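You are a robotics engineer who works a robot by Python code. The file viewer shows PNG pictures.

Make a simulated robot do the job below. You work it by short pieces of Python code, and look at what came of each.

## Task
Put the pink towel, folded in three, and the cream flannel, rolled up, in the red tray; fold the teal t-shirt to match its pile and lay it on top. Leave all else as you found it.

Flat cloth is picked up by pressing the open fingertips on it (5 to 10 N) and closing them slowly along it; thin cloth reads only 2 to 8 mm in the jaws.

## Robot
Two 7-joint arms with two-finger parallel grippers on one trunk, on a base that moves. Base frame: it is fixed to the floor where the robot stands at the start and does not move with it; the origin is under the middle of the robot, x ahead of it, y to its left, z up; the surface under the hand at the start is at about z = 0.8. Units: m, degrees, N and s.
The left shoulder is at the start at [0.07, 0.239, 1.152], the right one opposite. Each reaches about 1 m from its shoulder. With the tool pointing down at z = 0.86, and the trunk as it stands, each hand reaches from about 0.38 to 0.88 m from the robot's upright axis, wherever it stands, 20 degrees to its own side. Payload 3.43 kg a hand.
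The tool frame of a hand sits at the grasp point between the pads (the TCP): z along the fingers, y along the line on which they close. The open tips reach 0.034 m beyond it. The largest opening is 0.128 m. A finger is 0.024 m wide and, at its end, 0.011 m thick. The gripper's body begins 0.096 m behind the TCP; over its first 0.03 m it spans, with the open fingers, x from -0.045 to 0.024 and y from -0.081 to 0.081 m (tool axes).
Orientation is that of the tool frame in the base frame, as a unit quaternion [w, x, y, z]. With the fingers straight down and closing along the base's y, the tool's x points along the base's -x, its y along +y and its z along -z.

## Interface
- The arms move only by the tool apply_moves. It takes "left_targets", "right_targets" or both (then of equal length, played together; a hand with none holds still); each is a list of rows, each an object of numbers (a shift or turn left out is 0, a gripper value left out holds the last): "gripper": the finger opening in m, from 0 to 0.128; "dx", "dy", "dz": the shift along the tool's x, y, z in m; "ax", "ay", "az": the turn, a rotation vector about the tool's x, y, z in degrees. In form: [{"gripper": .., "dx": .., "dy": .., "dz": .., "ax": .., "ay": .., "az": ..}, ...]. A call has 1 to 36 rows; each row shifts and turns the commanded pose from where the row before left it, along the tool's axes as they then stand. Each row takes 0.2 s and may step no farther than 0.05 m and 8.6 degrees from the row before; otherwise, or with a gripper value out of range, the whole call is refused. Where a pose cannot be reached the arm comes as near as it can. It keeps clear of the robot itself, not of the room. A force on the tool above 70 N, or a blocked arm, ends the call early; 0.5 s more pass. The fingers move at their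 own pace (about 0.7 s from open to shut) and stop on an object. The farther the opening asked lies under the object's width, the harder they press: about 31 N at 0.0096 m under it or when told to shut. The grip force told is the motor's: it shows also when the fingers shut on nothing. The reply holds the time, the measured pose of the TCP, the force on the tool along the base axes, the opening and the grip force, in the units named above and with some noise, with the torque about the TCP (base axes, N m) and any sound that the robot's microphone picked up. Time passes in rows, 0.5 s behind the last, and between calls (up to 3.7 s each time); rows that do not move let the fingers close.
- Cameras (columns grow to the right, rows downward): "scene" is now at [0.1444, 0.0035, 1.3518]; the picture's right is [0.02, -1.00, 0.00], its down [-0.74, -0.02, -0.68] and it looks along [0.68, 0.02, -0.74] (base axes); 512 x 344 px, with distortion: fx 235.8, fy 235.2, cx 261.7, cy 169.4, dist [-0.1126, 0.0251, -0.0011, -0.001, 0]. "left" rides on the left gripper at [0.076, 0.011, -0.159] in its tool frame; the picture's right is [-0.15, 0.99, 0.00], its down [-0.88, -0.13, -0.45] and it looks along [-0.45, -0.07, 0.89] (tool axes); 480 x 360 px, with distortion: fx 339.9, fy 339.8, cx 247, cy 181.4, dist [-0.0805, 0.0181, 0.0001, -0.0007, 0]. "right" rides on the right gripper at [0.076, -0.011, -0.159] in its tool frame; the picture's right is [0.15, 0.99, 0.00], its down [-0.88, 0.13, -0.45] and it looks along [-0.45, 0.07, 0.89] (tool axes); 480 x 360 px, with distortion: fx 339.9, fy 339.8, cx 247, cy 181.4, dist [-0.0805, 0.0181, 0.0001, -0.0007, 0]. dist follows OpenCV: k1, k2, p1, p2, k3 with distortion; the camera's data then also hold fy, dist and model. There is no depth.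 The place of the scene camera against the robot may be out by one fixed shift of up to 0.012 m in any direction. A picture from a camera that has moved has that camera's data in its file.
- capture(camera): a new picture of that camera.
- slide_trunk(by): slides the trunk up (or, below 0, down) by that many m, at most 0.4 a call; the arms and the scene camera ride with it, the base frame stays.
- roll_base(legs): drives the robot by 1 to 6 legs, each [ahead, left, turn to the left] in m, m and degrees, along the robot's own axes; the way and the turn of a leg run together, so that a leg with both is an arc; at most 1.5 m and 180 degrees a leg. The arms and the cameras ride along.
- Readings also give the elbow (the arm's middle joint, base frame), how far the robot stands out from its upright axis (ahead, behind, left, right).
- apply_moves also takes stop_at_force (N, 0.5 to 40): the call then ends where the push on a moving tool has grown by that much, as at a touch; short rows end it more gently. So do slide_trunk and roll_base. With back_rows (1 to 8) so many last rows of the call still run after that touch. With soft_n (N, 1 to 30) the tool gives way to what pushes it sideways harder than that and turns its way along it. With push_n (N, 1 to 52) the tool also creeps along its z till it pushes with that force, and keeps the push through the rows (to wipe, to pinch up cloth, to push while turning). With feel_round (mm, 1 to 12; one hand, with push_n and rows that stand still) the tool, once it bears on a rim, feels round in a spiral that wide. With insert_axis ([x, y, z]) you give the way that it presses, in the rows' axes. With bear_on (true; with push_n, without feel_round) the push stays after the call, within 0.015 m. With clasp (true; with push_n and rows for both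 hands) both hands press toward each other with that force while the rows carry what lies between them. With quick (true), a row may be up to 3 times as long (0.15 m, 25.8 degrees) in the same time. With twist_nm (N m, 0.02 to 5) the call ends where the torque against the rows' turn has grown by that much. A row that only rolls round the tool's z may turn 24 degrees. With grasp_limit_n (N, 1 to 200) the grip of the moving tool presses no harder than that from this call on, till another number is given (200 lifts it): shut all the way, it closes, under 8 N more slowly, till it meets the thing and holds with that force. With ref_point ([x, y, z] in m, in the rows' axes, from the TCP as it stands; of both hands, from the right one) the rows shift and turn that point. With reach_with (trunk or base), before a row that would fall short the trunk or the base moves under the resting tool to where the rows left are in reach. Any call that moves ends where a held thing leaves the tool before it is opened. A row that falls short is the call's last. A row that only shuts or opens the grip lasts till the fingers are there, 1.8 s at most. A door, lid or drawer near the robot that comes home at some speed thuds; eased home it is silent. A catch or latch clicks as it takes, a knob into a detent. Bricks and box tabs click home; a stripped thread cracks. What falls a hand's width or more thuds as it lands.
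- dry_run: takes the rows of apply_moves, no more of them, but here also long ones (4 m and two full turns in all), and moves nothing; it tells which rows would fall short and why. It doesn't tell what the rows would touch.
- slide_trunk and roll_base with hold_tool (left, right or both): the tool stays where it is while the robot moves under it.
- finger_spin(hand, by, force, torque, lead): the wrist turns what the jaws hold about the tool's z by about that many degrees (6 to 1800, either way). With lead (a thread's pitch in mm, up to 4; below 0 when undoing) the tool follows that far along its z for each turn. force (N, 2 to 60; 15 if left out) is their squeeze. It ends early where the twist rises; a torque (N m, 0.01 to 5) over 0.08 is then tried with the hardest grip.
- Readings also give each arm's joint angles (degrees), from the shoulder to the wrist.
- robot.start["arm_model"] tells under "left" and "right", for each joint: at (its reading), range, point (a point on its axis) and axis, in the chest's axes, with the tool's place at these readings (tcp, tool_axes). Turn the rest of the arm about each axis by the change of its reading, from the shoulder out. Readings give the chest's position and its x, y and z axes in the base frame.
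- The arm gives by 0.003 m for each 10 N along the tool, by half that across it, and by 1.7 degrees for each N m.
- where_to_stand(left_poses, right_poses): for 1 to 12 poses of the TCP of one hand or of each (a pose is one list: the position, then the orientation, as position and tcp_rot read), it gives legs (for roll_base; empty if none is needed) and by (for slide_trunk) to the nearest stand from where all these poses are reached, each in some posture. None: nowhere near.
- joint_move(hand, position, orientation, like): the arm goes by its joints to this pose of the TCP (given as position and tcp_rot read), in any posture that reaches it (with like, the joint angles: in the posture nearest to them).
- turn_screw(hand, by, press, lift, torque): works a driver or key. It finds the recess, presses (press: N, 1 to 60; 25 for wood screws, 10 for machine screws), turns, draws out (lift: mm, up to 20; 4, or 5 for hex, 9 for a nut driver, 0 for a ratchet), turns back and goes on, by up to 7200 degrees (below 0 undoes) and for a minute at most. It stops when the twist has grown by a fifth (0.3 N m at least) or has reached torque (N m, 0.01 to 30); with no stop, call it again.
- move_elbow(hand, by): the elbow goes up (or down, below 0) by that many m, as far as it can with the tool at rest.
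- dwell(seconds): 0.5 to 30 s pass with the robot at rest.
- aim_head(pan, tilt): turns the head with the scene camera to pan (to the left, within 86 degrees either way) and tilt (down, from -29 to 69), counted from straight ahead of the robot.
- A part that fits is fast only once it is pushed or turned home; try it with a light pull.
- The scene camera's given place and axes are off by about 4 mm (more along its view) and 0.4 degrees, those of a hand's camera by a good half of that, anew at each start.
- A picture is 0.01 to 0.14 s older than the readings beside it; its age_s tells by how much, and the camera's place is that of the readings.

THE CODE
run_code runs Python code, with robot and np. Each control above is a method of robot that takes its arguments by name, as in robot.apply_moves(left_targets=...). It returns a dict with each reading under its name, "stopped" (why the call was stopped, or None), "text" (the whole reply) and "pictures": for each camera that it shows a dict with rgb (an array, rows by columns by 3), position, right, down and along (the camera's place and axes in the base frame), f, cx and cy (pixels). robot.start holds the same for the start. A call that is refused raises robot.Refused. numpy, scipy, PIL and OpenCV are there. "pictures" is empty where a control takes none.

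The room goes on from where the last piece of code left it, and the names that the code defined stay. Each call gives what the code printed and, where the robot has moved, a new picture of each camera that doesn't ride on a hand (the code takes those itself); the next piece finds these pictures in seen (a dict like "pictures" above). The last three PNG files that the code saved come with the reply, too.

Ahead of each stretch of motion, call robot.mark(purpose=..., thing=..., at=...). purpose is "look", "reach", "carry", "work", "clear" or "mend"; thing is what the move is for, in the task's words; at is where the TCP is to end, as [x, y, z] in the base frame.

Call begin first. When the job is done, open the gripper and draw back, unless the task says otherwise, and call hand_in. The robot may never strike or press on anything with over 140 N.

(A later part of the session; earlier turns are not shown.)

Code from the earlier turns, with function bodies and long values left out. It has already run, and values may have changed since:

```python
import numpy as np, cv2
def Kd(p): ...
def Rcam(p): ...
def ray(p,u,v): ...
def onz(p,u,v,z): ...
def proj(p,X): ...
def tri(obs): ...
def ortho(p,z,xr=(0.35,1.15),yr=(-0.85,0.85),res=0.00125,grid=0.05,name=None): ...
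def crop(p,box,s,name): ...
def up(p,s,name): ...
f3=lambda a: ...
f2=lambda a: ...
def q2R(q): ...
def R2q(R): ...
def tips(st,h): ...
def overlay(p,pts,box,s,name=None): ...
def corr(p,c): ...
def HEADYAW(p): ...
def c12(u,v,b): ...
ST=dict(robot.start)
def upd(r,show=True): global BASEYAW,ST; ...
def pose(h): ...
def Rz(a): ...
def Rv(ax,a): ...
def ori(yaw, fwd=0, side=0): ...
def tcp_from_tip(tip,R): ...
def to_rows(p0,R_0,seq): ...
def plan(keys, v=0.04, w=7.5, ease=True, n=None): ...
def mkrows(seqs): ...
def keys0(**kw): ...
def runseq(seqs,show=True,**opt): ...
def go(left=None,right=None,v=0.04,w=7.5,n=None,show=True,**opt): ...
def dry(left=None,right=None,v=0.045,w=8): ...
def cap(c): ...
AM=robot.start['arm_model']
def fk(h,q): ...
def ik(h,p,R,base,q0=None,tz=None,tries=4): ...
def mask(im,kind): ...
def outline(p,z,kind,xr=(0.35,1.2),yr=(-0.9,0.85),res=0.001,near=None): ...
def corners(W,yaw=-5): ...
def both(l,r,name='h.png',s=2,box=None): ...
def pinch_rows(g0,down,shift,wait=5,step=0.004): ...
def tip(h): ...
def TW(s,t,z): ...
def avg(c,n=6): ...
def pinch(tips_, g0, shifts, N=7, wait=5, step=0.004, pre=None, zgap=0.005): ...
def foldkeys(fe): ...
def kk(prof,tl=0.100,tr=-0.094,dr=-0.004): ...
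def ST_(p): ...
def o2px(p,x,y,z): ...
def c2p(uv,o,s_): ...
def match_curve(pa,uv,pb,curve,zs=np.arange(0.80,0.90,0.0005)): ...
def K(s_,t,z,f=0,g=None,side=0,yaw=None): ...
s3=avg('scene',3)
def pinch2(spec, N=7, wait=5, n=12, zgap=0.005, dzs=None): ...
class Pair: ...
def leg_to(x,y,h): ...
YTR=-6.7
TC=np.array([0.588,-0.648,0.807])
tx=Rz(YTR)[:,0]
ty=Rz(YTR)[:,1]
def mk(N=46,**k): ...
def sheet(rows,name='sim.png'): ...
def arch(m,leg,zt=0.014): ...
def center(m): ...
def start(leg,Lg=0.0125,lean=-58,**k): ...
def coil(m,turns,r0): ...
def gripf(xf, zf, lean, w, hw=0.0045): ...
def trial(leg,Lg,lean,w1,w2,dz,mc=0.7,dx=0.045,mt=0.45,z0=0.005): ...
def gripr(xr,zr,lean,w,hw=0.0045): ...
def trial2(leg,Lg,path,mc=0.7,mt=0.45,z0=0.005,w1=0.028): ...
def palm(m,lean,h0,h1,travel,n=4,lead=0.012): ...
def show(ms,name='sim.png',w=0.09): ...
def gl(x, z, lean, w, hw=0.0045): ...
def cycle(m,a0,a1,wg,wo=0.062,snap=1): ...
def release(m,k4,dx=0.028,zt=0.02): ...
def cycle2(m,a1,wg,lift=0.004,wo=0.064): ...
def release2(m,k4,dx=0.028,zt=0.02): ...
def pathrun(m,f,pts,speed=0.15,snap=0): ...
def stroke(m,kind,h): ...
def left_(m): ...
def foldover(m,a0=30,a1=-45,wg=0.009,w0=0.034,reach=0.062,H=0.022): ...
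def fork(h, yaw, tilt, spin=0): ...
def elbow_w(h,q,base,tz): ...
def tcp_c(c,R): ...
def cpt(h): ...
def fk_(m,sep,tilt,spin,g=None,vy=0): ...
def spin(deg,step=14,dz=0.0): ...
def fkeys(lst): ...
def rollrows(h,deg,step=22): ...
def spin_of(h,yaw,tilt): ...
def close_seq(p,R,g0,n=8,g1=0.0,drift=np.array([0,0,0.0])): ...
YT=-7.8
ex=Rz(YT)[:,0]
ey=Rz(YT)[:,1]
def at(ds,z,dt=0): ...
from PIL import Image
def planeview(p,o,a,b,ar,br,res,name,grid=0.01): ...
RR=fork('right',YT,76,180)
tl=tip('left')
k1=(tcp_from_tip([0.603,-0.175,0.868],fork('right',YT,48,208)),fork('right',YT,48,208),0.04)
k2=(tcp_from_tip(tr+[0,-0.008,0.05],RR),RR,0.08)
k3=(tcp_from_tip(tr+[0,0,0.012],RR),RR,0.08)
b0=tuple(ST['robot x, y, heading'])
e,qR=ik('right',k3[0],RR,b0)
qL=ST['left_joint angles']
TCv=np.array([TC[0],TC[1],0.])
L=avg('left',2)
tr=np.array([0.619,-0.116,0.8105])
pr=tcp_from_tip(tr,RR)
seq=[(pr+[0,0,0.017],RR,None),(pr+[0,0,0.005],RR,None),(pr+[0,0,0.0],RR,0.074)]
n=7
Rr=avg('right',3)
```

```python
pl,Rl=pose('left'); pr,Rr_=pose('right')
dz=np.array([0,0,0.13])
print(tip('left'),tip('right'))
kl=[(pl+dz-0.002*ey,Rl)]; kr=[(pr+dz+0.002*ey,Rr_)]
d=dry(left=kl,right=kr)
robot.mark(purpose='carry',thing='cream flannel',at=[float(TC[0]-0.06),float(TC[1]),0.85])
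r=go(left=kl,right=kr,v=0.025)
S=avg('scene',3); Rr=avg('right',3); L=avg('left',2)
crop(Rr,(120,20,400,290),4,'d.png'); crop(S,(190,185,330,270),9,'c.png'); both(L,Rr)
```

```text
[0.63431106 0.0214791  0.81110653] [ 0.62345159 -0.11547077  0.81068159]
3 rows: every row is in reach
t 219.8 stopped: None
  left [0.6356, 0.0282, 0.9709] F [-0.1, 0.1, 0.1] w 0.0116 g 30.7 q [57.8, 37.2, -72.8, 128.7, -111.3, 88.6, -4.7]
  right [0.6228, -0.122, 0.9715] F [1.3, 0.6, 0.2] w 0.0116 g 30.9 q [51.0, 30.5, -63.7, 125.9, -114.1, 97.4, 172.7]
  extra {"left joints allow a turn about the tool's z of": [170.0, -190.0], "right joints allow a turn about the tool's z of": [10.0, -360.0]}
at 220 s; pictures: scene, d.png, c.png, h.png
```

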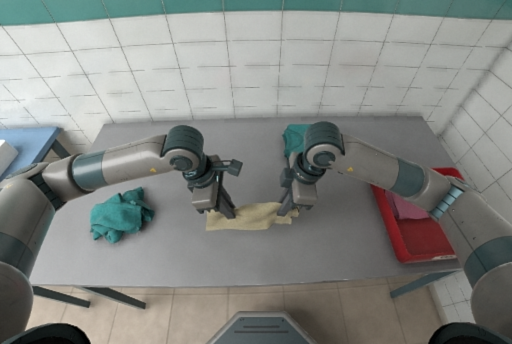

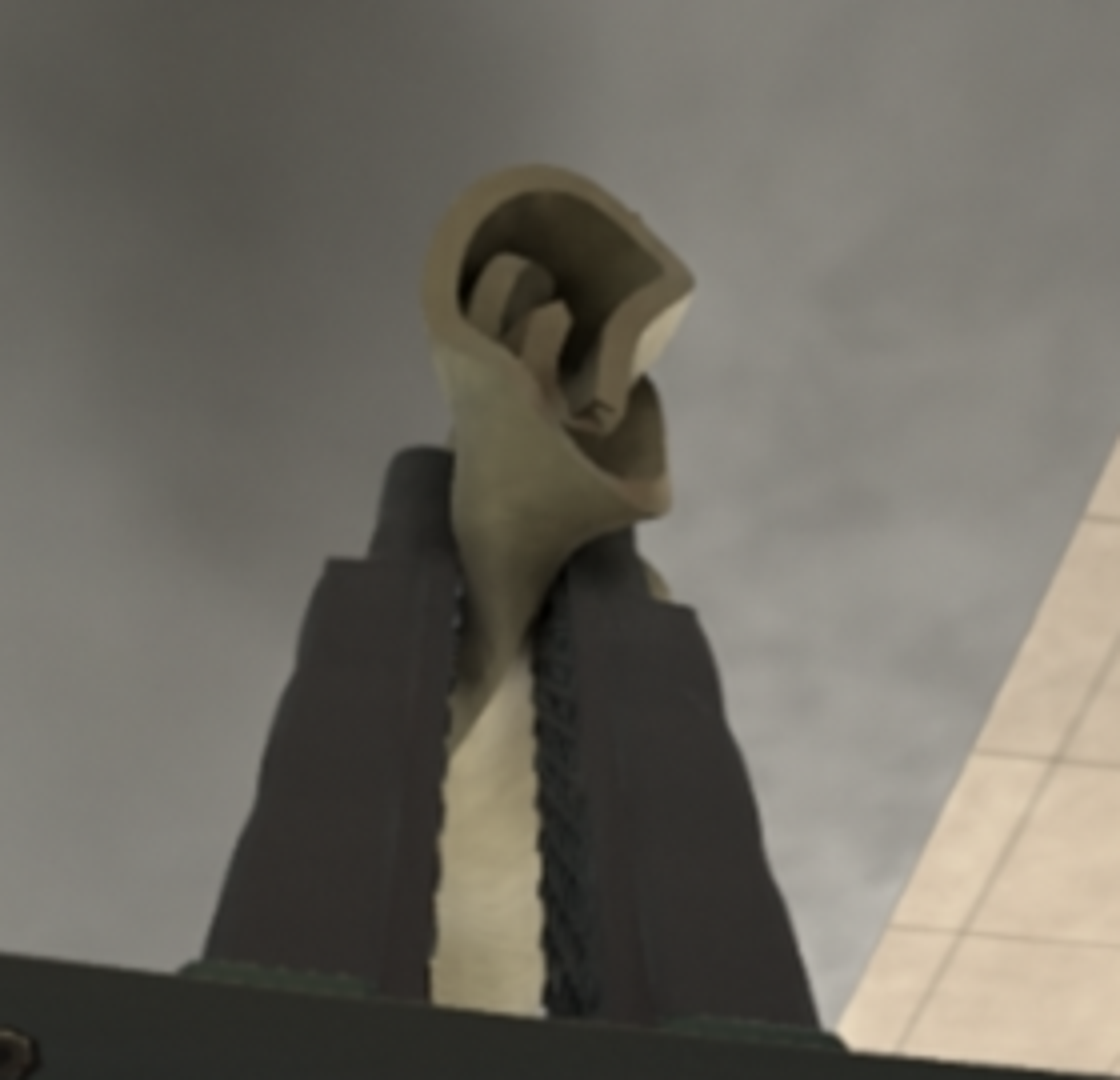

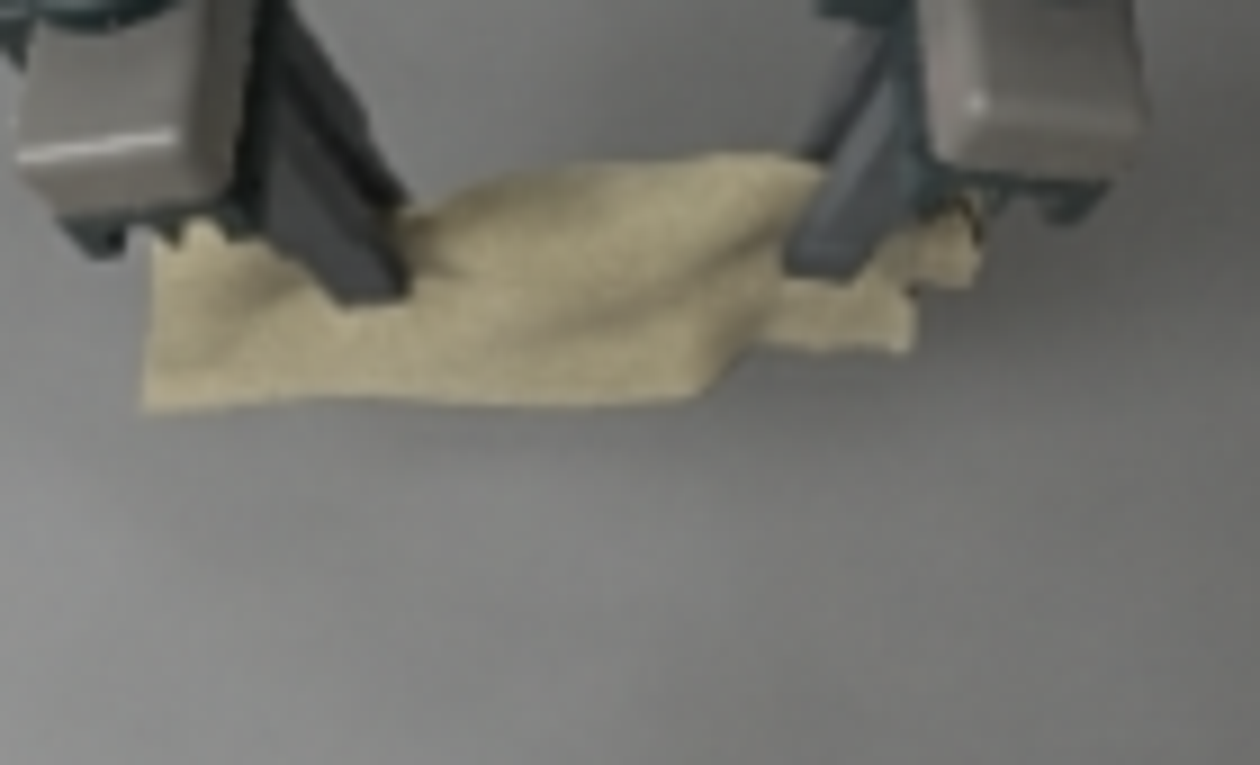

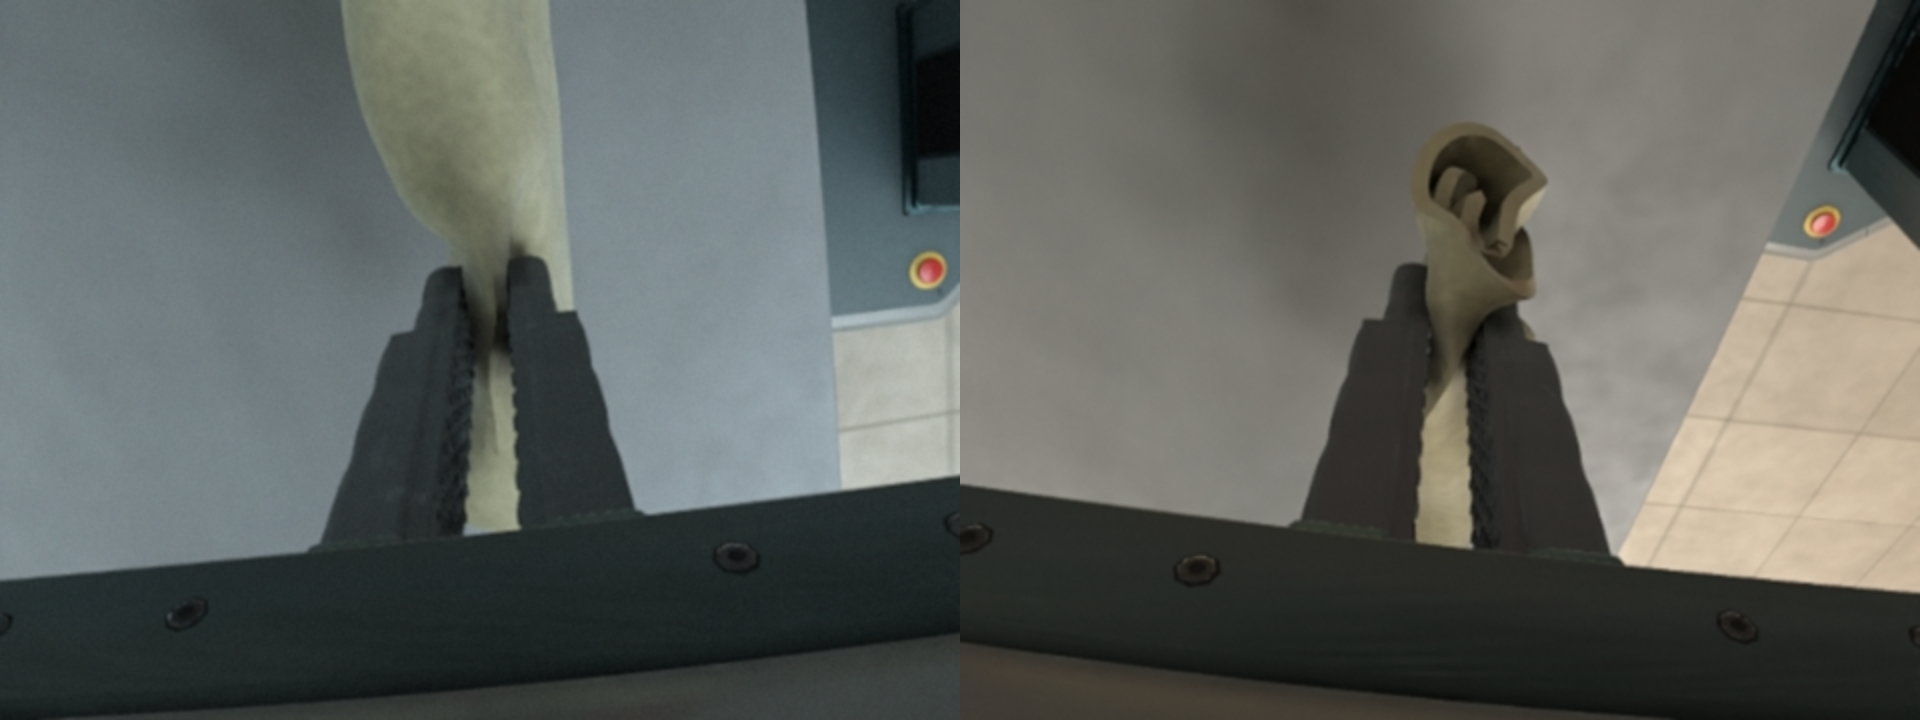

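```python
for (u,v) in [(190+500/9,185+405/9),(190+150/9,185+412/9),(190+900/9,185+352/9)]:
    print([np.round(onz(S,u,v,z),3) for z in (0.89,0.90,0.91,0.92)])
print({k:ST[k] for k in ST if 'elbow' in k or 'stands' in k or 'out' in k})
def elbow_w(h,q,base):
    o=fk(h,q); x,y,yaw=base
    e=np.array(o[2]); 
    return (Rz(yaw)@e.T).T+np.array([x,y,ST['chest position'][2]])
print(elbow_w('right',ST['right_joint angles'],ST['robot x, y, heading']))
for base in [(0.10,-0.28,-22),(0.10,-0.32,-20)]:
  print(base,elbow_w('right',ST['right_joint angles'],base))
  for lean in (0,30):
    Rl_=Rv(ty,-lean)@fork('right',YTR,76,180); t=TCv-0.05*tx-0.085*ty+[0,0,0.82]
    e,q=ik('right',tcp_from_tip(t,Rl_),Rl_,base,tries=1); print(lean,e,q,np.round(elbow_w('right',q,base),3))
```

```text
[array([ 0.599, -0.013,  0.89 ]), array([ 0.595, -0.013,  0.9  ]), array([ 0.591, -0.013,  0.91 ]), array([ 0.586, -0.013,  0.92 ])]
[array([0.612, 0.098, 0.89 ]), array([0.607, 0.096, 0.9  ]), array([0.603, 0.094, 0.91 ]), array([0.598, 0.092, 0.92 ])]
[array([ 0.599, -0.142,  0.89 ]), array([ 0.595, -0.14 ,  0.9  ]), array([ 0.59 , -0.138,  0.91 ]), array([ 0.586, -0.136,  0.92 ])]
{'left_elbow': [0.628, 0.418, 1.139], 'right_elbow': [0.497, -0.478, 1.093], 'stands out': [0.52, 0.3, 0.55, 0.51], "left joints allow a turn about the tool's z of": [170.0, -190.0], "right joints allow a turn about the tool's z of": [10.0, -360.0]}
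[[ 0.22498726 -0.16519009  1.3232    ]
 [ 0.2141051  -0.24060905  1.32310454]
 [ 0.29025025 -0.31733382  1.25377572]
 [ 0.49203642 -0.47461554  1.09390619]
 [ 0.54856675 -0.38085647  1.12032132]
 [ 0.60542036 -0.17563771  1.20418925]
 [ 0.60775101 -0.16242063  1.15084951]]
(0.1, -0.28, -22) [[ 0.09868163 -0.45677845  1.3232    ]
 [ 0.07012364 -0.52742463  1.32310454]
 [ 0.12576939 -0.62009785  1.25377572]
 [ 0.2842139  -0.82097227  1.09390619]
 [ 0.36147712 -0.743404    1.12032132]
 [ 0.46564115 -0.55767052  1.20418925]
 [ 0.47105723 -0.5453909   1.15084951]]
0 0.0 [  46.   45.  -61.   96. -107.   82.  117.] [[ 0.099 -0.457  1.323]
 [ 0.07  -0.527  1.323]
 [ 0.097 -0.636  1.26 ]
 [ 0.191 -0.881  1.111]
 [ 0.301 -0.868  1.092]
 [ 0.514 -0.784  1.086]
 [ 0.515 -0.77   1.033]]
30 0.0 [  37.   59.  -67.  113. -130.   46.  127.] [[ 0.099 -0.457  1.323]
 [ 0.07  -0.527  1.323]
 [ 0.066 -0.644  1.27 ]
 [ 0.086 -0.913  1.134]
 [ 0.188 -0.886  1.096]
 [ 0.383 -0.774  1.05 ]
 [ 0.411 -0.763  1.004]]
(0.1, -0.32, -20) [[ 0.10485191 -0.49671678  1.3232    ]
 [ 0.07877684 -0.56831658  1.32310454]
 [ 0.13762293 -0.65899134  1.25377572]
 [ 0.30298134 -0.85421375  1.09390619]
 [ 0.3774904  -0.77399629  1.12032132]
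 [ 0.47510897 -0.58474068  1.20418925]
 [ 0.4800932  -0.57227952  1.15084951]]
0 0.0 [  45.   46.  -62.  101. -109.   81.  123.] [[ 0.105 -0.497  1.323]
 [ 0.079 -0.568  1.323]
 [ 0.107 -0.677  1.26 ]
 [ 0.203 -0.92   1.11 ]
 [ 0.311 -0.895  1.091]
 [ 0.514 -0.789  1.087]
 [ 0.516 -0.776  1.034]]
30 0.0 [  36.   59.  -69.  118. -138.   49.  136.] [[ 0.105 -0.497  1.323]
 [ 0.079 -0.568  1.323]
 [ 0.078 -0.685  1.27 ]
 [ 0.105 -0.952  1.131]
 [ 0.202 -0.911  1.092]
 [ 0.381 -0.774  1.049]
 [ 0.408 -0.764  1.003]]
at 220 s; pictures: none, as the robot has not moved
```

```python
o=np.array(S['position'],float)
r1=ray(S,190+380/9,185+398/9); r2=ray(S,190+560/9,185+406/9); nrm=np.cross(r1,r2)
ol=np.array(L['position'],float)
for (u,v) in [(286,150),(283,100),(279,50),(275,5)]:
    rl=ray(L,u,v); X=ol+rl*((o-ol)@nrm)/(rl@nrm); print(np.round(X,3))
print(tip('left'))
print(leg_to(0.10,-0.28,-22))
```

```text
[0.61  0.034 0.888]
[ 0.603 -0.002  0.889]
[ 0.596 -0.037  0.889]
[ 0.591 -0.067  0.888]
[0.63449977 0.02000043 0.93792188]
[-0.00649925339078741, -0.29952945929382896, -13.8]
at 220 s; pictures: none, as the robot has not moved
```

```python
# rigid frame of the held roll
tl,tr_=tip('left'),tip('right'); yaw0=-4.5
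C0=np.array([0.630,-0.036,(tl[2]+tr_[2])/2])
HOLD={h:(Rz(-yaw0)@(pose(h)[0]-C0),Rz(-yaw0)@pose(h)[1]) for h in('left','right')}
def held(C,yaw,lean,g=None):
    Q=Rz(yaw)@Rv([0,1,0],-lean)
    return {h:(np.array(C,float)+Q@HOLD[h][0],Q@HOLD[h][1],g) for h in HOLD}
def hk(lst): 
    ks=[held(*a) for a in lst]; return dict(left=[k['left'] for k in ks],right=[k['right'] for k in ks])
b0=ST['robot x, y, heading']; b1=(0.10,-0.28,-22)
Ct=TCv-0.01*tx+[0,0,0.965]
Cpre=Rz(b0[2]-b1[2])@(Ct-[b1[0],b1[1],0])+[b0[0],b0[1],0]; ypre=YTR+b0[2]-b1[2]
print(Cpre,ypre)
ks=hk([(C0+(Cpre-C0)*f,yaw0+(ypre-yaw0)*f,30*f) for f in (0.33,0.66,1.0)])
d=dry(**ks)
if 'every row' in d['text']:
    robot.mark(purpose='carry',thing='cream flannel',at=[float(v) for v in TCv-0.07*tx+[0,0,0.85]])
    r=go(**ks,v=0.035,w=6)
    print({k:ST[k] for k in ST if 'elbow' in k or 'stands' in k})
    print(np.round(elbow_w('right',ST['right_joint angles'],b1),3))
```

```text
[ 0.73587052 -0.2354091   0.965     ] 7.100000000000001
6 rows: every row is in reach
t 222.3 stopped: None
  left [0.7114, -0.1745, 0.9938] F [0.2, 0.7, 0.8] w 0.0112 g 29.7 q [68.4, 7.2, -88.2, 112.4, -142.6, 96.5, 17.4]
  right [0.7295, -0.3238, 0.994] F [0.6, 2.5, 0.5] w 0.0114 g 30.1 q [46.0, 57.4, -55.0, 120.8, -119.7, 65.3, 130.4]
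  extra {"left joints allow a turn about the tool's z of": [240.0, -180.0], "right joints allow a turn about the tool's z of": [80.0, -340.0]}
{'left_elbow': [0.686, 0.195, 1.166], 'right_elbow': [0.364, -0.614, 1.16], 'stands out': [0.62, 0.3, 0.32, 0.67]}
[[ 0.099 -0.457  1.323]
 [ 0.07  -0.527  1.323]
 [ 0.076 -0.646  1.275]
 [ 0.122 -0.922  1.161]
 [ 0.23  -0.889  1.164]
 [ 0.42  -0.766  1.195]
 [ 0.449 -0.756  1.15 ]]
at 222 s; pictures: scene
```

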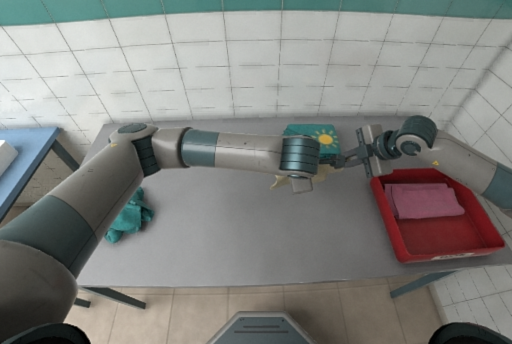

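```python
import os
pics=[(k,np.round(v['position'],2),np.round(v['along'],2)) for k,v in list(globals().items()) if isinstance(v,dict) and 'rgb' in v and 'along' in v]
for p_ in pics: print(p_)
print(sorted(os.listdir('.'))[:100])
```

```text
('s', array([0.14, 0.  , 1.35]), array([ 0.68,  0.02, -0.74]))
('S', array([ 0.32, -0.02,  1.52]), array([ 0.61, -0.09, -0.79]))
('sc', array([0.14, 0.  , 1.36]), array([ 0.68,  0.01, -0.73]))
('s1', array([0.26, 0.06, 1.36]), array([ 0.68, -0.04, -0.73]))
('l1', array([0.6 , 0.36, 1.13]), array([ 0.44, -0.11, -0.89]))
('SHIRT_L1', array([0.6 , 0.36, 1.13]), array([ 0.44, -0.11, -0.89]))
('SHIRT_S1', array([0.26, 0.06, 1.36]), array([ 0.68, -0.04, -0.73]))
('l', array([ 0.6 , -0.  ,  1.01]), array([ 0.09,  0.22, -0.97]))
('s2', array([ 0.32, -0.02,  1.52]), array([ 0.61, -0.09, -0.79]))
('PILE_S', array([0.26, 0.05, 1.36]), array([ 0.68, -0.04, -0.73]))
('TRAY_S', array([0.26, 0.05, 1.36]), array([ 0.68, -0.04, -0.73]))
('cam', array([ 0.71, -0.28,  0.97]), array([ 0.16,  0.64, -0.75]))
('Rr', array([ 0.62, -0.24,  1.11]), array([ 0.02,  0.66, -0.75]))
('s3', array([ 0.33, -0.01,  1.35]), array([ 0.49, -0.42, -0.77]))
('L', array([ 0.62, -0.01,  1.14]), array([ 0.1 ,  0.21, -0.97]))
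['.link', '.mark', '.new', '.shown', '__pycache__', 'c.png', 'c0.png', 'd.png', 'e.png', 'g.png', 'h.png', 'l.png', 'left0.png', 'now.json', 'o.png', 'o3.png', 'or.png', 'pics', 'pile.png', 'po.png', 'printed.txt', 'r.png', 'right0.png', 's.png', 'scene0.png', 'shirt.png', 'sim.png', 'sim2d.py', 'tips.png', 'tips2.png', 'tray.png']
at 222 s; pictures: none, as the robot has not moved
```

```python
im=np.ascontiguousarray(np.array(Image.fromarray(s3['rgb']).resize((1536,1032),Image.BICUBIC)))
for X in [(0.12,-1.065,1.16),(0.3,-1.065,1.16),(0.5,-1.065,1.16),(0.12,-1.065,0.9),(0.3,-1.065,0.9)]:
    u,v=proj(s3,X)[0]; print(X,u,v)
    if u>0: cv2.circle(im,(int(u*3),int(v*3)),8,(255,0,0),2)
Image.fromarray(im).save('s.png')
```

```text
(0.12, -1.065, 1.16) -10000.0 -10000.0
(0.3, -1.065, 1.16) 557.0514899479929 33.72092941950845
(0.5, -1.065, 1.16) 476.77107313400654 15.966701012256607
(0.12, -1.065, 0.9) 543.7784493848933 137.9178917610336
(0.3, -1.065, 0.9) 486.99833601063824 111.80941317759542
at 222 s; pictures: s.png
```

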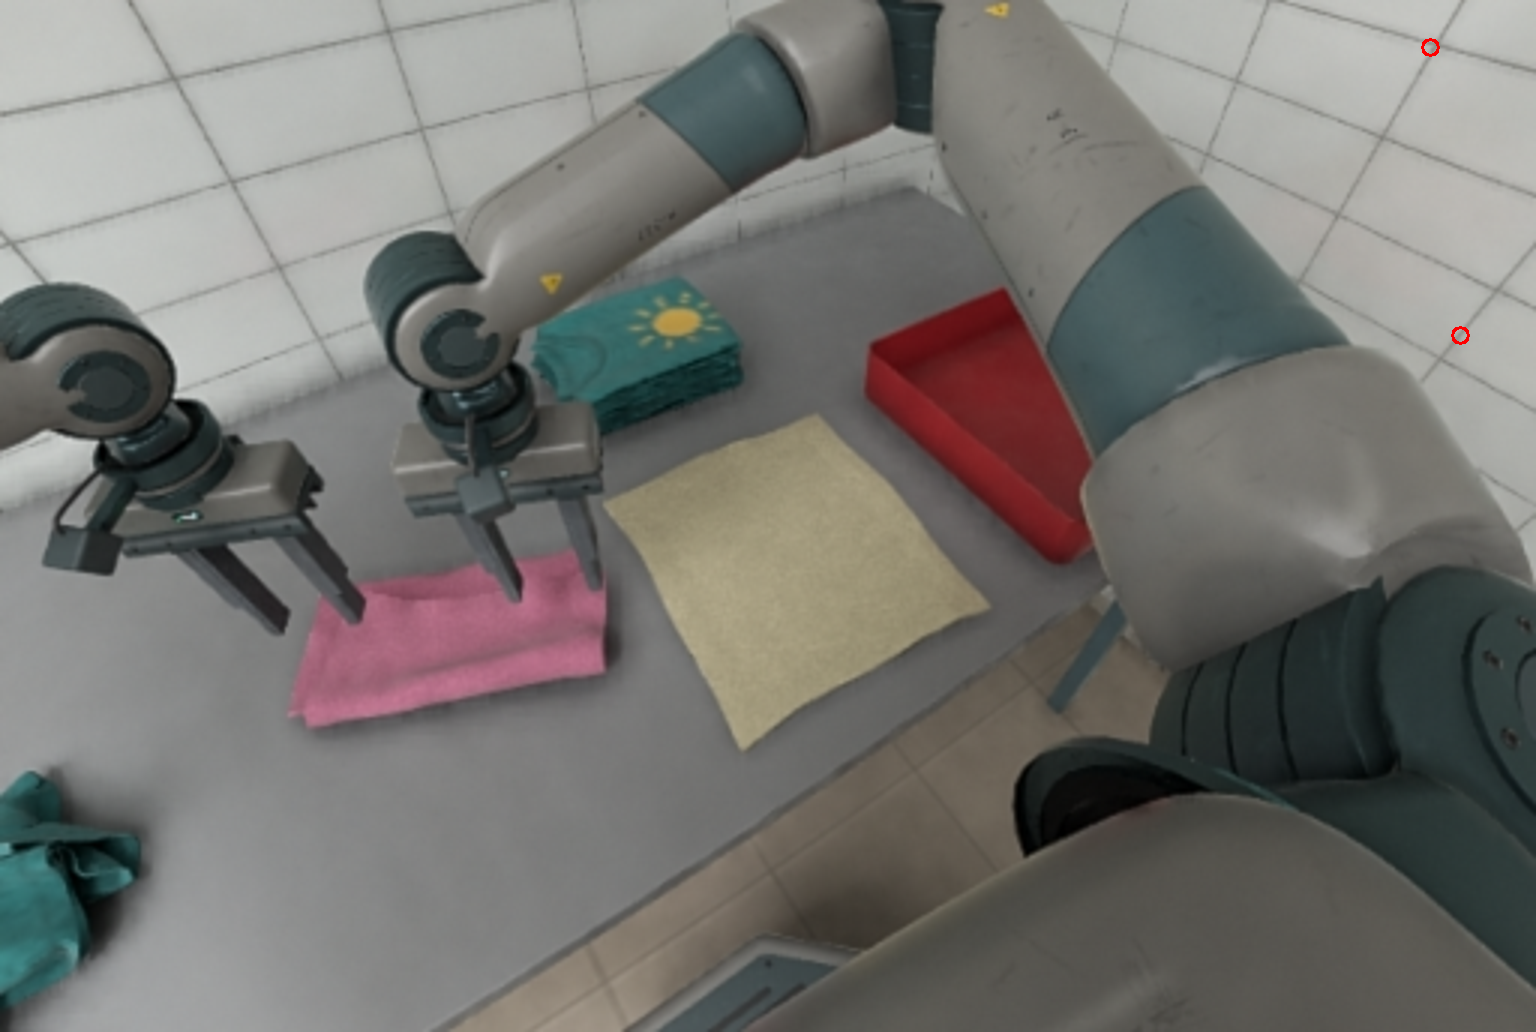

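```python
for base in [(0.10,-0.24,-20),(0.10,-0.24,-16),(0.10,-0.22,-22),(0.08,-0.25,-14)]:
    print(base,'after drive',np.round(elbow_w('right',ST['right_joint angles'],base)[3],3))
    for C,lean in ((TCv-0.01*tx+[0,0,0.87],30),(TCv-0.07*tx+[0,0,0.82],30)):
        k=held(C,YTR,lean)
        eL,qL_=ik('left',k['left'][0],k['left'][1],base,tries=1); eR,qR_=ik('right',k['right'][0],k['right'][1],base,tries=1)
        print('   ',eL,qL_,eR,qR_,np.round(elbow_w('right',qR_,base)[3],3))
# wall line from the scene picture: foot of the right wall / tile lines
S=cap('scene')
for nm,(u,v) in dict(corner_top=(1525/3,150/3),corner_low=(1320/3,405/3)).items():
    print(nm,[np.round(onz(S,u,v,z),3) for z in (0.7,0.8,1.0,1.2)])
```

```text
(0.1, -0.24, -20) after drive [ 0.144 -0.881  1.161]
    0.0 [  62.    0.  -94.   97. -150.   86.   15.] 0.0 [  37.   61.  -57.  110. -120.   51.  121.] [ 0.1   -0.881  1.149]
    0.0 [  57.   -2.  -99.   98. -156.   88.   21.] 0.0 [  29.   65.  -59.  114. -127.   42.  125.] [ 0.059 -0.881  1.15 ]
(0.1, -0.24, -16) after drive [ 0.189 -0.876  1.161]
    0.0 [  62.   -4.  -95.   94. -149.   84.   13.] 0.0 [  34.   67.  -57.  113. -121.   47.  125.] [ 0.109 -0.892  1.173]
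    0.0 [  57.   -6. -100.   95. -155.   86.   19.] 0.0 [  26.   70.  -59.  116. -130.   38.  131.] [ 0.076 -0.892  1.175]
(0.1, -0.22, -22) after drive [ 0.122 -0.862  1.161]
    0.0 [  63.   -0.  -94.   95. -149.   86.   15.] 0.0 [  39.   59.  -57.  107. -117.   52.  116.] [ 0.094 -0.858  1.144]
    0.0 [  57.   -3.  -99.   95. -155.   87.   21.] 0.0 [  31.   63.  -60.  110. -123.   43.  119.] [ 0.051 -0.857  1.143]
(0.08, -0.25, -14) after drive [ 0.191 -0.883  1.161]
    0.0 [  63.   -4.  -95.   92. -149.   82.   10.] 0.0 [  34.   66.  -56.  112. -122.   47.  127.] [ 0.116 -0.899  1.168]
    0.0 [  57.   -6. -100.   94. -155.   84.   16.] 0.0 [  25.   70.  -59.  116. -132.   39.  133.] [ 0.076 -0.902  1.173]
corner_top [array([ 2.015, -2.565,  0.7  ]), array([ 1.808, -2.256,  0.8  ]), array([ 1.396, -1.636,  1.   ]), array([ 0.983, -1.016,  1.2  ])]
corner_low [array([ 1.054, -1.102,  0.7  ]), array([ 0.964, -0.97 ,  0.8  ]), array([ 0.786, -0.707,  1.   ]), array([ 0.607, -0.443,  1.2  ])]
at 222 s; pictures: none, as the robot has not moved
```

```python
robot.mark(purpose='carry',thing='cream flannel',at=[float(v) for v in TCv-0.07*tx+[0,0,0.85]])
r=upd(robot.roll_base(legs=[leg_to(0.10,-0.22,-22)]))
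print(ST['robot x, y, heading'])
S=avg('scene',3); Rr=avg('right',2); L=avg('left',2)
ortho(S,0.875,(0.35,0.85),(-0.9,-0.4),0.0005,0.025,name='o.png'); both(L,Rr)
print(tip('left'),tip('right'))
```

```text
t 225.1 stopped: None
  left [0.5716, -0.5164, 0.9939] F [-0.1, 0.9, 1.0] w 0.0112 g 29.8 q [68.4, 7.2, -88.2, 112.5, -143.0, 96.8, 17.7]
  right [0.5539, -0.6659, 0.9941] F [2.1, 1.7, 0.9] w 0.0114 g 30.2 q [45.8, 57.5, -54.9, 120.9, -119.8, 64.8, 130.2]
[0.1032, -0.2165, -22.0]
[ 0.58661362 -0.5265431   0.96513007] [ 0.57174132 -0.65973843  0.96582064]
at 225 s; pictures: scene, o.png, h.png
```

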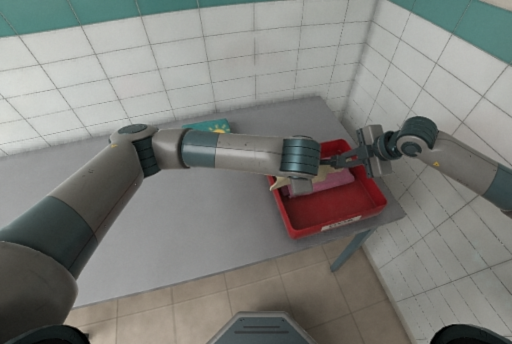

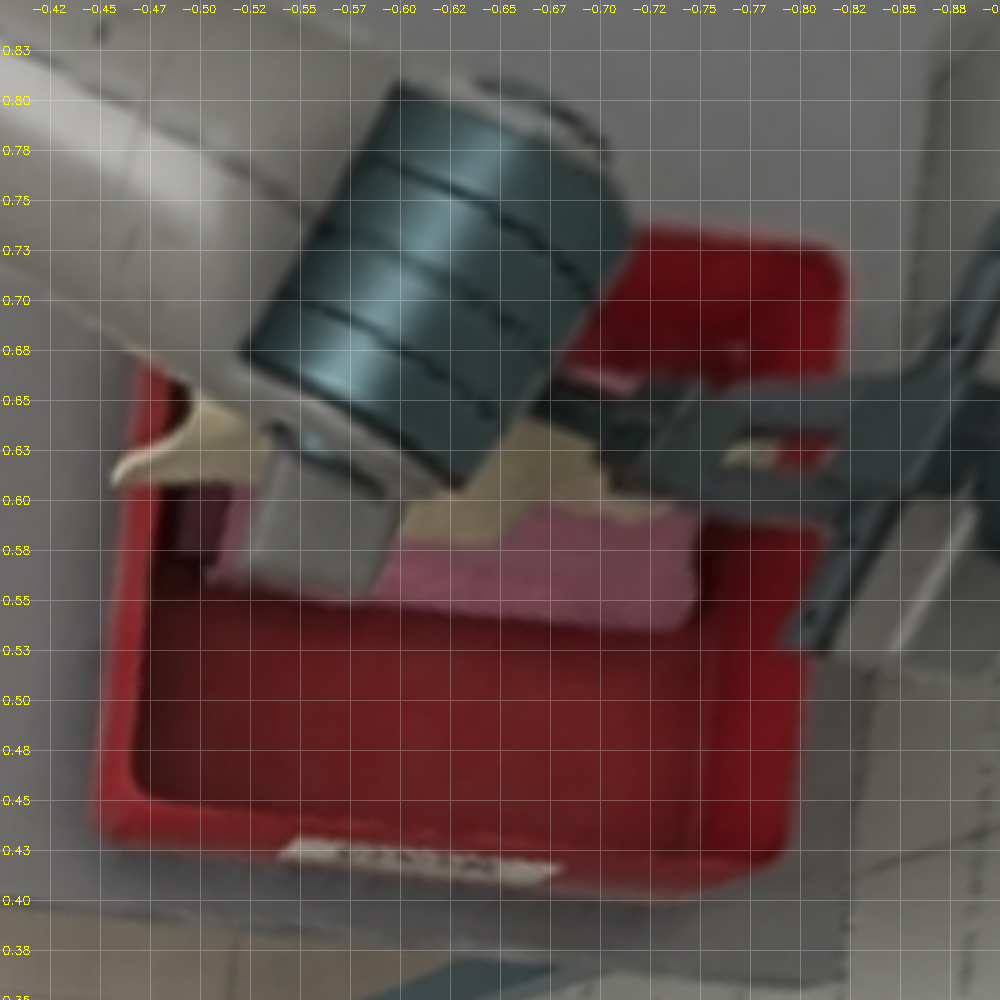

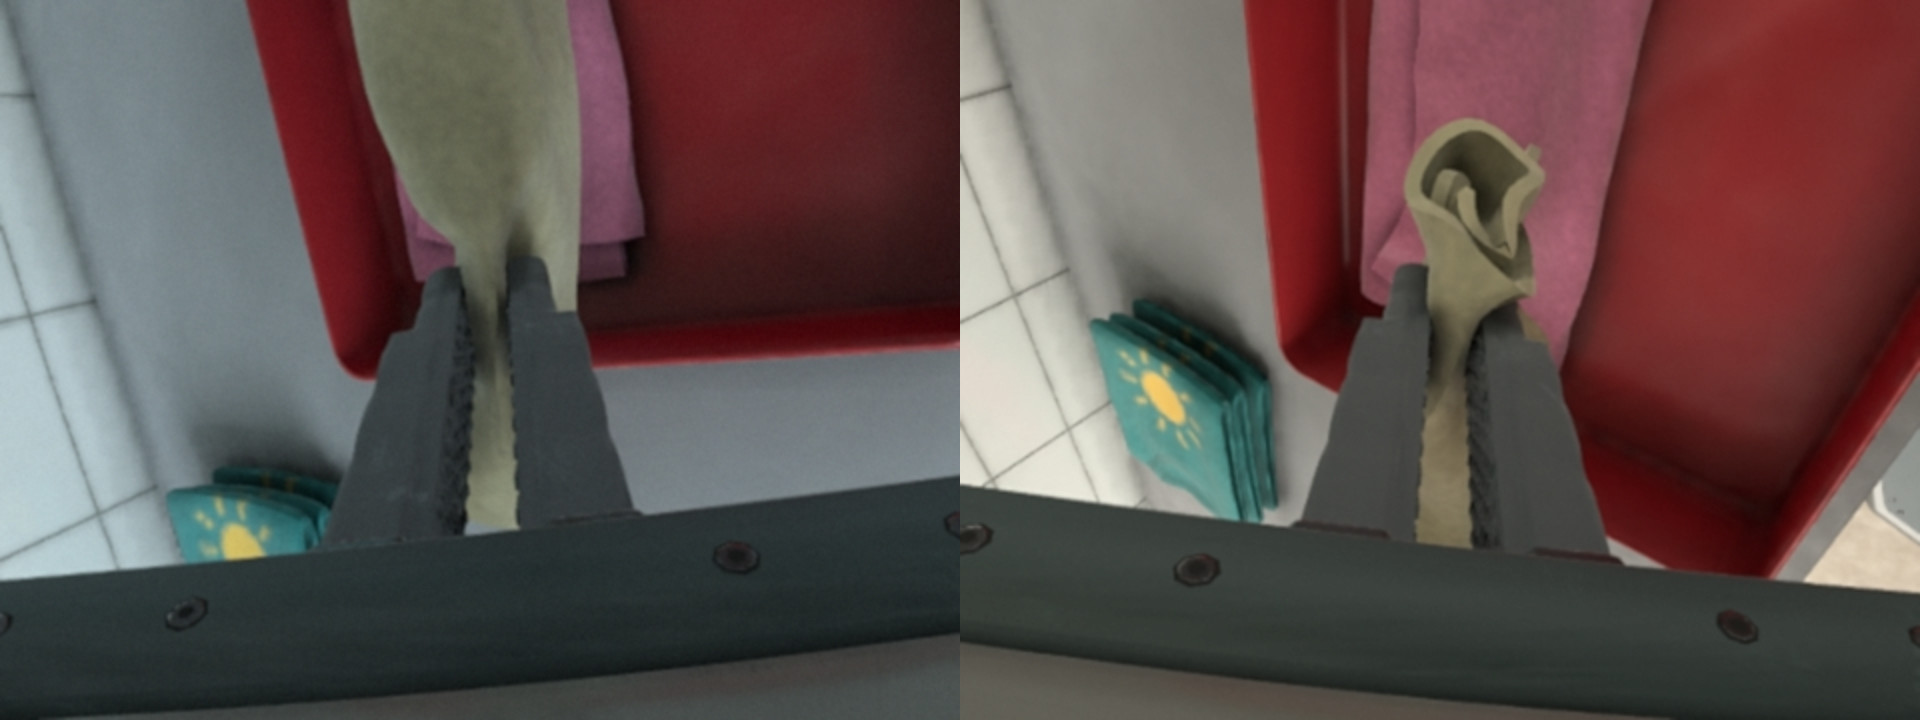

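```python
def tsl(X): X=np.array(X); return np.round([(X-TCv)@tx,(X-TCv)@ty,X[2]],3)
for u,v in [(644,236),(627,277),(612,10),(640,150)]: print('L towel',tsl(onz(L,u/2,v/2,0.815)))
for u,v in [(1652,5),(1600,240),(1565,360)]: print('R towel',tsl(onz(Rr,(u-960)/2,v/2,0.815)))
for u,v in [(1770,520),(1900,300),(1600,440)]: print('R floor edge',tsl(onz(Rr,(u-960)/2,v/2,0.807)))
for u,v in [(1775,578),(1915,350),(1600,512)]: print('R rim',tsl(onz(Rr,(u-960)/2,v/2,0.875)))
for u,v in [(600,335),(950,302)]: print('L floor edge',tsl(onz(L,u/2,v/2,0.807)))
for u,v in [(600,368),(950,346)]: print('L rim',tsl(onz(L,u/2,v/2,0.875)))
for u,v in [(0.445,-0.755),(0.53,-0.76)]:
    uv=proj(S,[u,v,0.875])[0]; print('S floor right',tsl(onz(S,*uv,0.807)))
print('tips',tsl(tip('left')),tsl(tip('right')))
# tail edge: left camera + scene
o=np.array(S['position'],float)
P1=proj(S,[0.58,-0.605,0.875])[0]; P2=proj(S,[0.578,-0.65,0.875])[0]
nrm=np.cross(ray(S,*P1),ray(S,*P2)); ol=np.array(L['position'],float)
for (u,v) in [(289,150),(290,100),(288,50),(284,5)]:
    rl=ray(L,u,v); X=ol+rl*((o-ol)@nrm)/(rl@nrm); print('tail',tsl(X))
```

```text
L towel [-0.01   0.121  0.815]
L towel [0.003 0.14  0.815]
L towel [-0.012  0.015  0.815]
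L towel [-0.015  0.08   0.815]
R towel [-0.01  -0.075  0.815]
R towel [-0.013  0.036  0.815]
R towel [-0.011  0.118  0.815]
R floor edge [-0.152  0.17   0.807]
R floor edge [-0.148  0.014  0.807]
R floor edge [-0.044  0.172  0.807]
R rim [-0.156  0.137  0.875]
R rim [-0.15  -0.003  0.875]
R rim [-0.068  0.153  0.875]
L floor edge [0.027 0.171 0.807]
L floor edge [-0.137  0.168  0.807]
L rim [-0.003  0.17   0.875]
L rim [-0.135  0.168  0.875]
S floor right [-0.101 -0.171  0.807]
S floor right [-0.007 -0.165  0.807]
tips [-0.016  0.12   0.965] [-0.015 -0.014  0.966]
tail [0.199 0.205 0.481]
tail [0.038 0.098 0.778]
tail [-0.01   0.057  0.867]
tail [-0.03   0.032  0.906]
at 225 s; pictures: none, as the robot has not moved
```

```python
def Cs(s,z,t=0.0): return TCv+s*tx+t*ty+np.array([0,0,z])
ks=hk([(Cs(-0.014,0.925,0.012),YTR,30),(Cs(-0.014,0.885,0.0),YTR,30),(Cs(-0.018,0.866),YTR,30),(Cs(-0.038,0.855),YTR,30),(Cs(-0.058,0.843),YTR,30)])
d=dry(**ks)
if 'every row' in d['text']:
    robot.mark(purpose='carry',thing='cream flannel',at=[float(v) for v in Cs(-0.074,0.85)])
    r=go(**ks,v=0.016,w=6)
    S=avg('scene',3); Rr=avg('right',2); L=avg('left',2)
    crop(S,(260,140,400,250),8,'c.png'); both(L,Rr)
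```

```text
4 rows: every row is in reach
t 229.0 stopped: None
  left [0.5229, -0.5749, 0.8714] F [0.3, 0.5, 1.3] w 0.0112 g 30.3 q [58.8, -2.1, -96.9, 96.4, -154.0, 88.0, 20.0]
  right [0.503, -0.7248, 0.8715] F [2.0, 2.2, 0.7] w 0.0114 g 30.4 q [31.9, 63.0, -56.8, 111.4, -121.8, 46.1, 118.9]
  extra {"left joints allow a turn about the tool's z of": [230.0, -160.0], "right joints allow a turn about the tool's z of": [120.0, -350.0]}
at 229 s; pictures: scene, c.png, h.png
```

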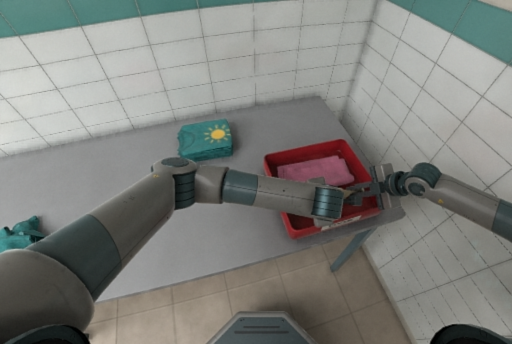

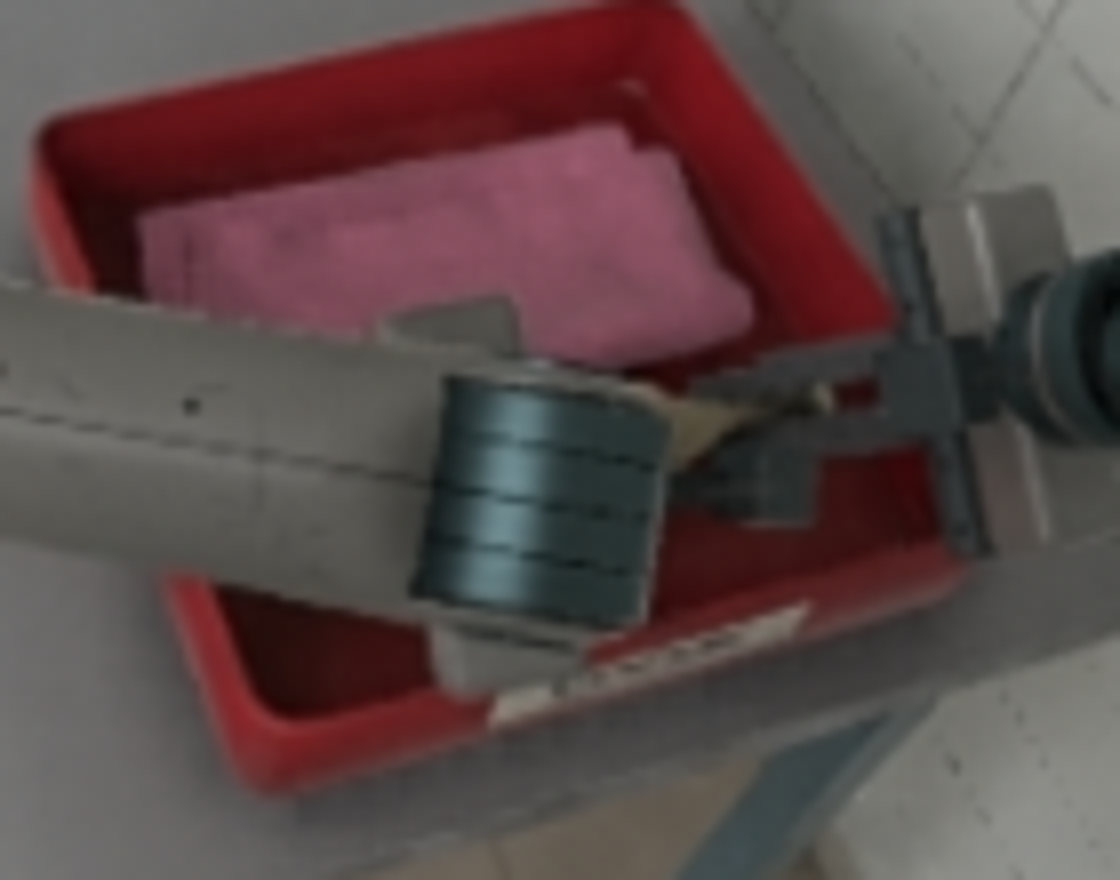

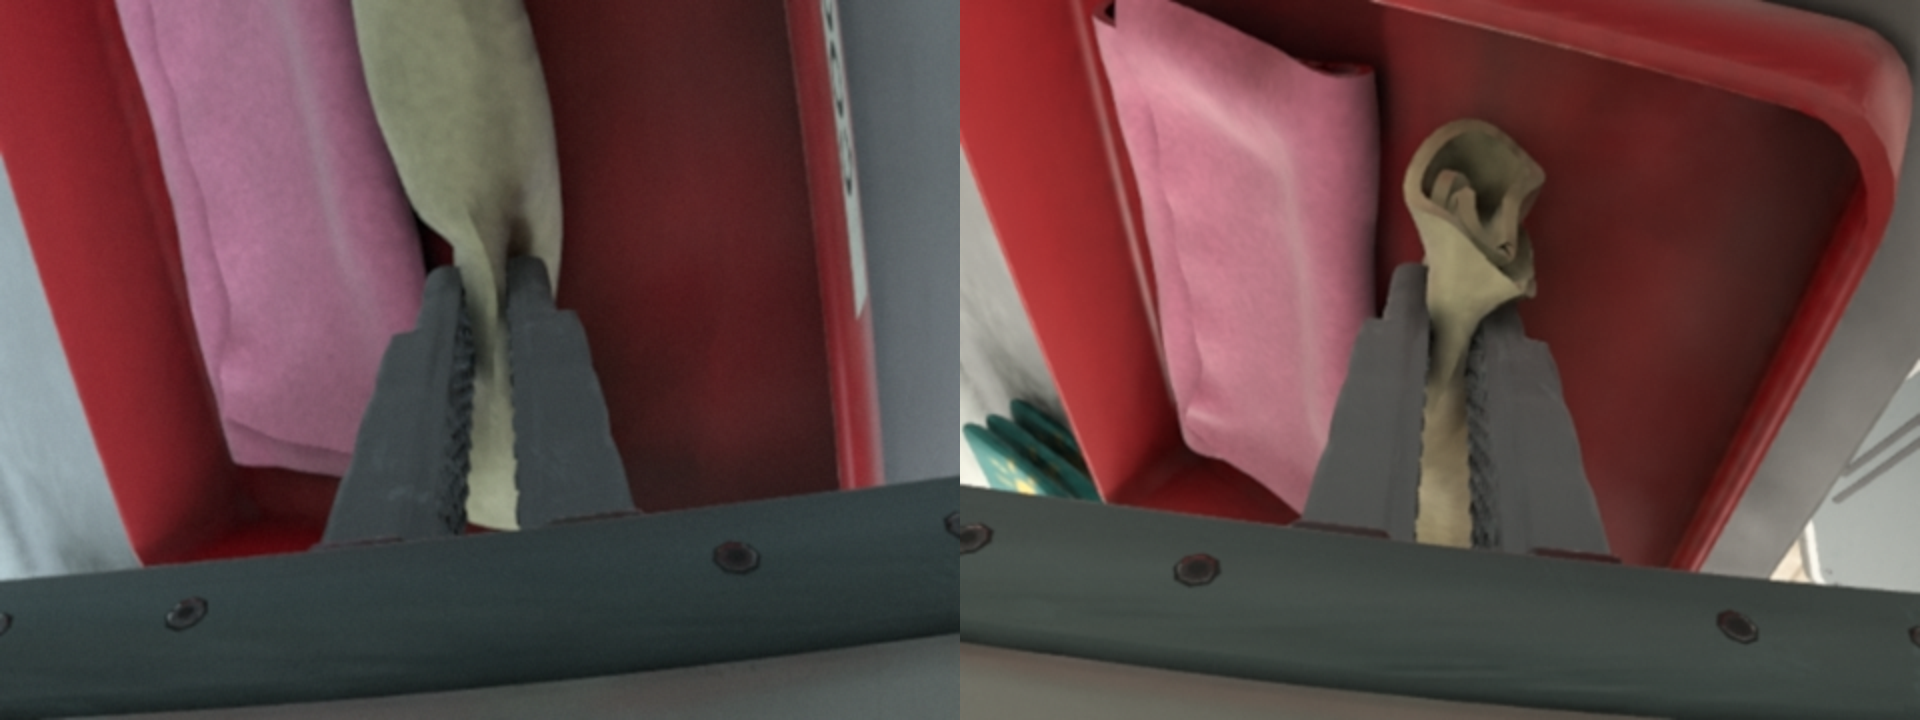

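```python
fwd=Rv(ty,-30)@tx; axd=Rv(ty,-30)@np.array([0,0,-1.]); print(fwd,axd)
C1=Cs(-0.073,0.8215)
ks=hk([(Cs(-0.068,0.832),YTR,30),(C1,YTR,30)])
r=go(**ks,v=0.008,w=6)
C2=C1+0.012*fwd
robot.mark(purpose='clear',thing='cream flannel',at=[float(v) for v in C2+[0,0,0.14]])
seq={h:[] for h in HOLD}
for C,g in [(C1+0.004*fwd,0.022),(C1+0.009*fwd,0.035),(C2+0.002*fwd,0.048),(C2+0.003*fwd-0.006*axd,None),(C2+0.004*fwd-0.018*axd,None),(C2+0.008*fwd-0.035*axd,None),(C2+0.018*fwd-0.055*axd,None),(C2+0.026*fwd-0.07*axd,None)]:
    k=held(C,YTR,30,g)
    for h in seq: seq[h].append(k[h])
if not r['stopped'] and max(abs(np.array(ST['left_force'])).max(),abs(np.array(ST['right_force'])).max())<8:
    r=runseq(seq)
Rr=avg('right',2); L=avg('left',2); both(L,Rr)
```

```text
[ 0.86011101 -0.10103982  0.5       ] [ 0.49658532 -0.05833537 -0.8660254 ]
t 230.6 stopped: None
  left [0.5067, -0.5735, 0.8524] F [0.6, 0.8, 6.1] w 0.0112 g 30.3 q [59.6, -3.6, -101.5, 95.6, -153.8, 86.5, 24.0]
  right [0.4883, -0.7236, 0.8514] F [1.4, 2.5, 3.9] w 0.0114 g 30.3 q [29.2, 63.6, -57.2, 110.8, -122.6, 42.7, 118.2]
  extra {"left joints allow a turn about the tool's z of": [230.0, -160.0], "right joints allow a turn about the tool's z of": [130.0, -350.0]}
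t 232.6 stopped: None
  left [0.5054, -0.5732, 0.9276] F [0.4, 1.0, 0.8] w 0.0482 g 0.0 q [64.7, -3.6, -96.6, 102.6, -147.9, 93.7, 23.8]
  right [0.4872, -0.7226, 0.9284] F [1.6, 2.0, 0.9] w 0.0478 g 0.0 q [34.7, 67.7, -55.0, 118.5, -118.1, 50.4, 121.7]
  extra {"left joints allow a turn about the tool's z of": [230.0, -170.0], "right joints allow a turn about the tool's z of": [100.0, -330.0]}
at 233 s; pictures: scene, h.png
```

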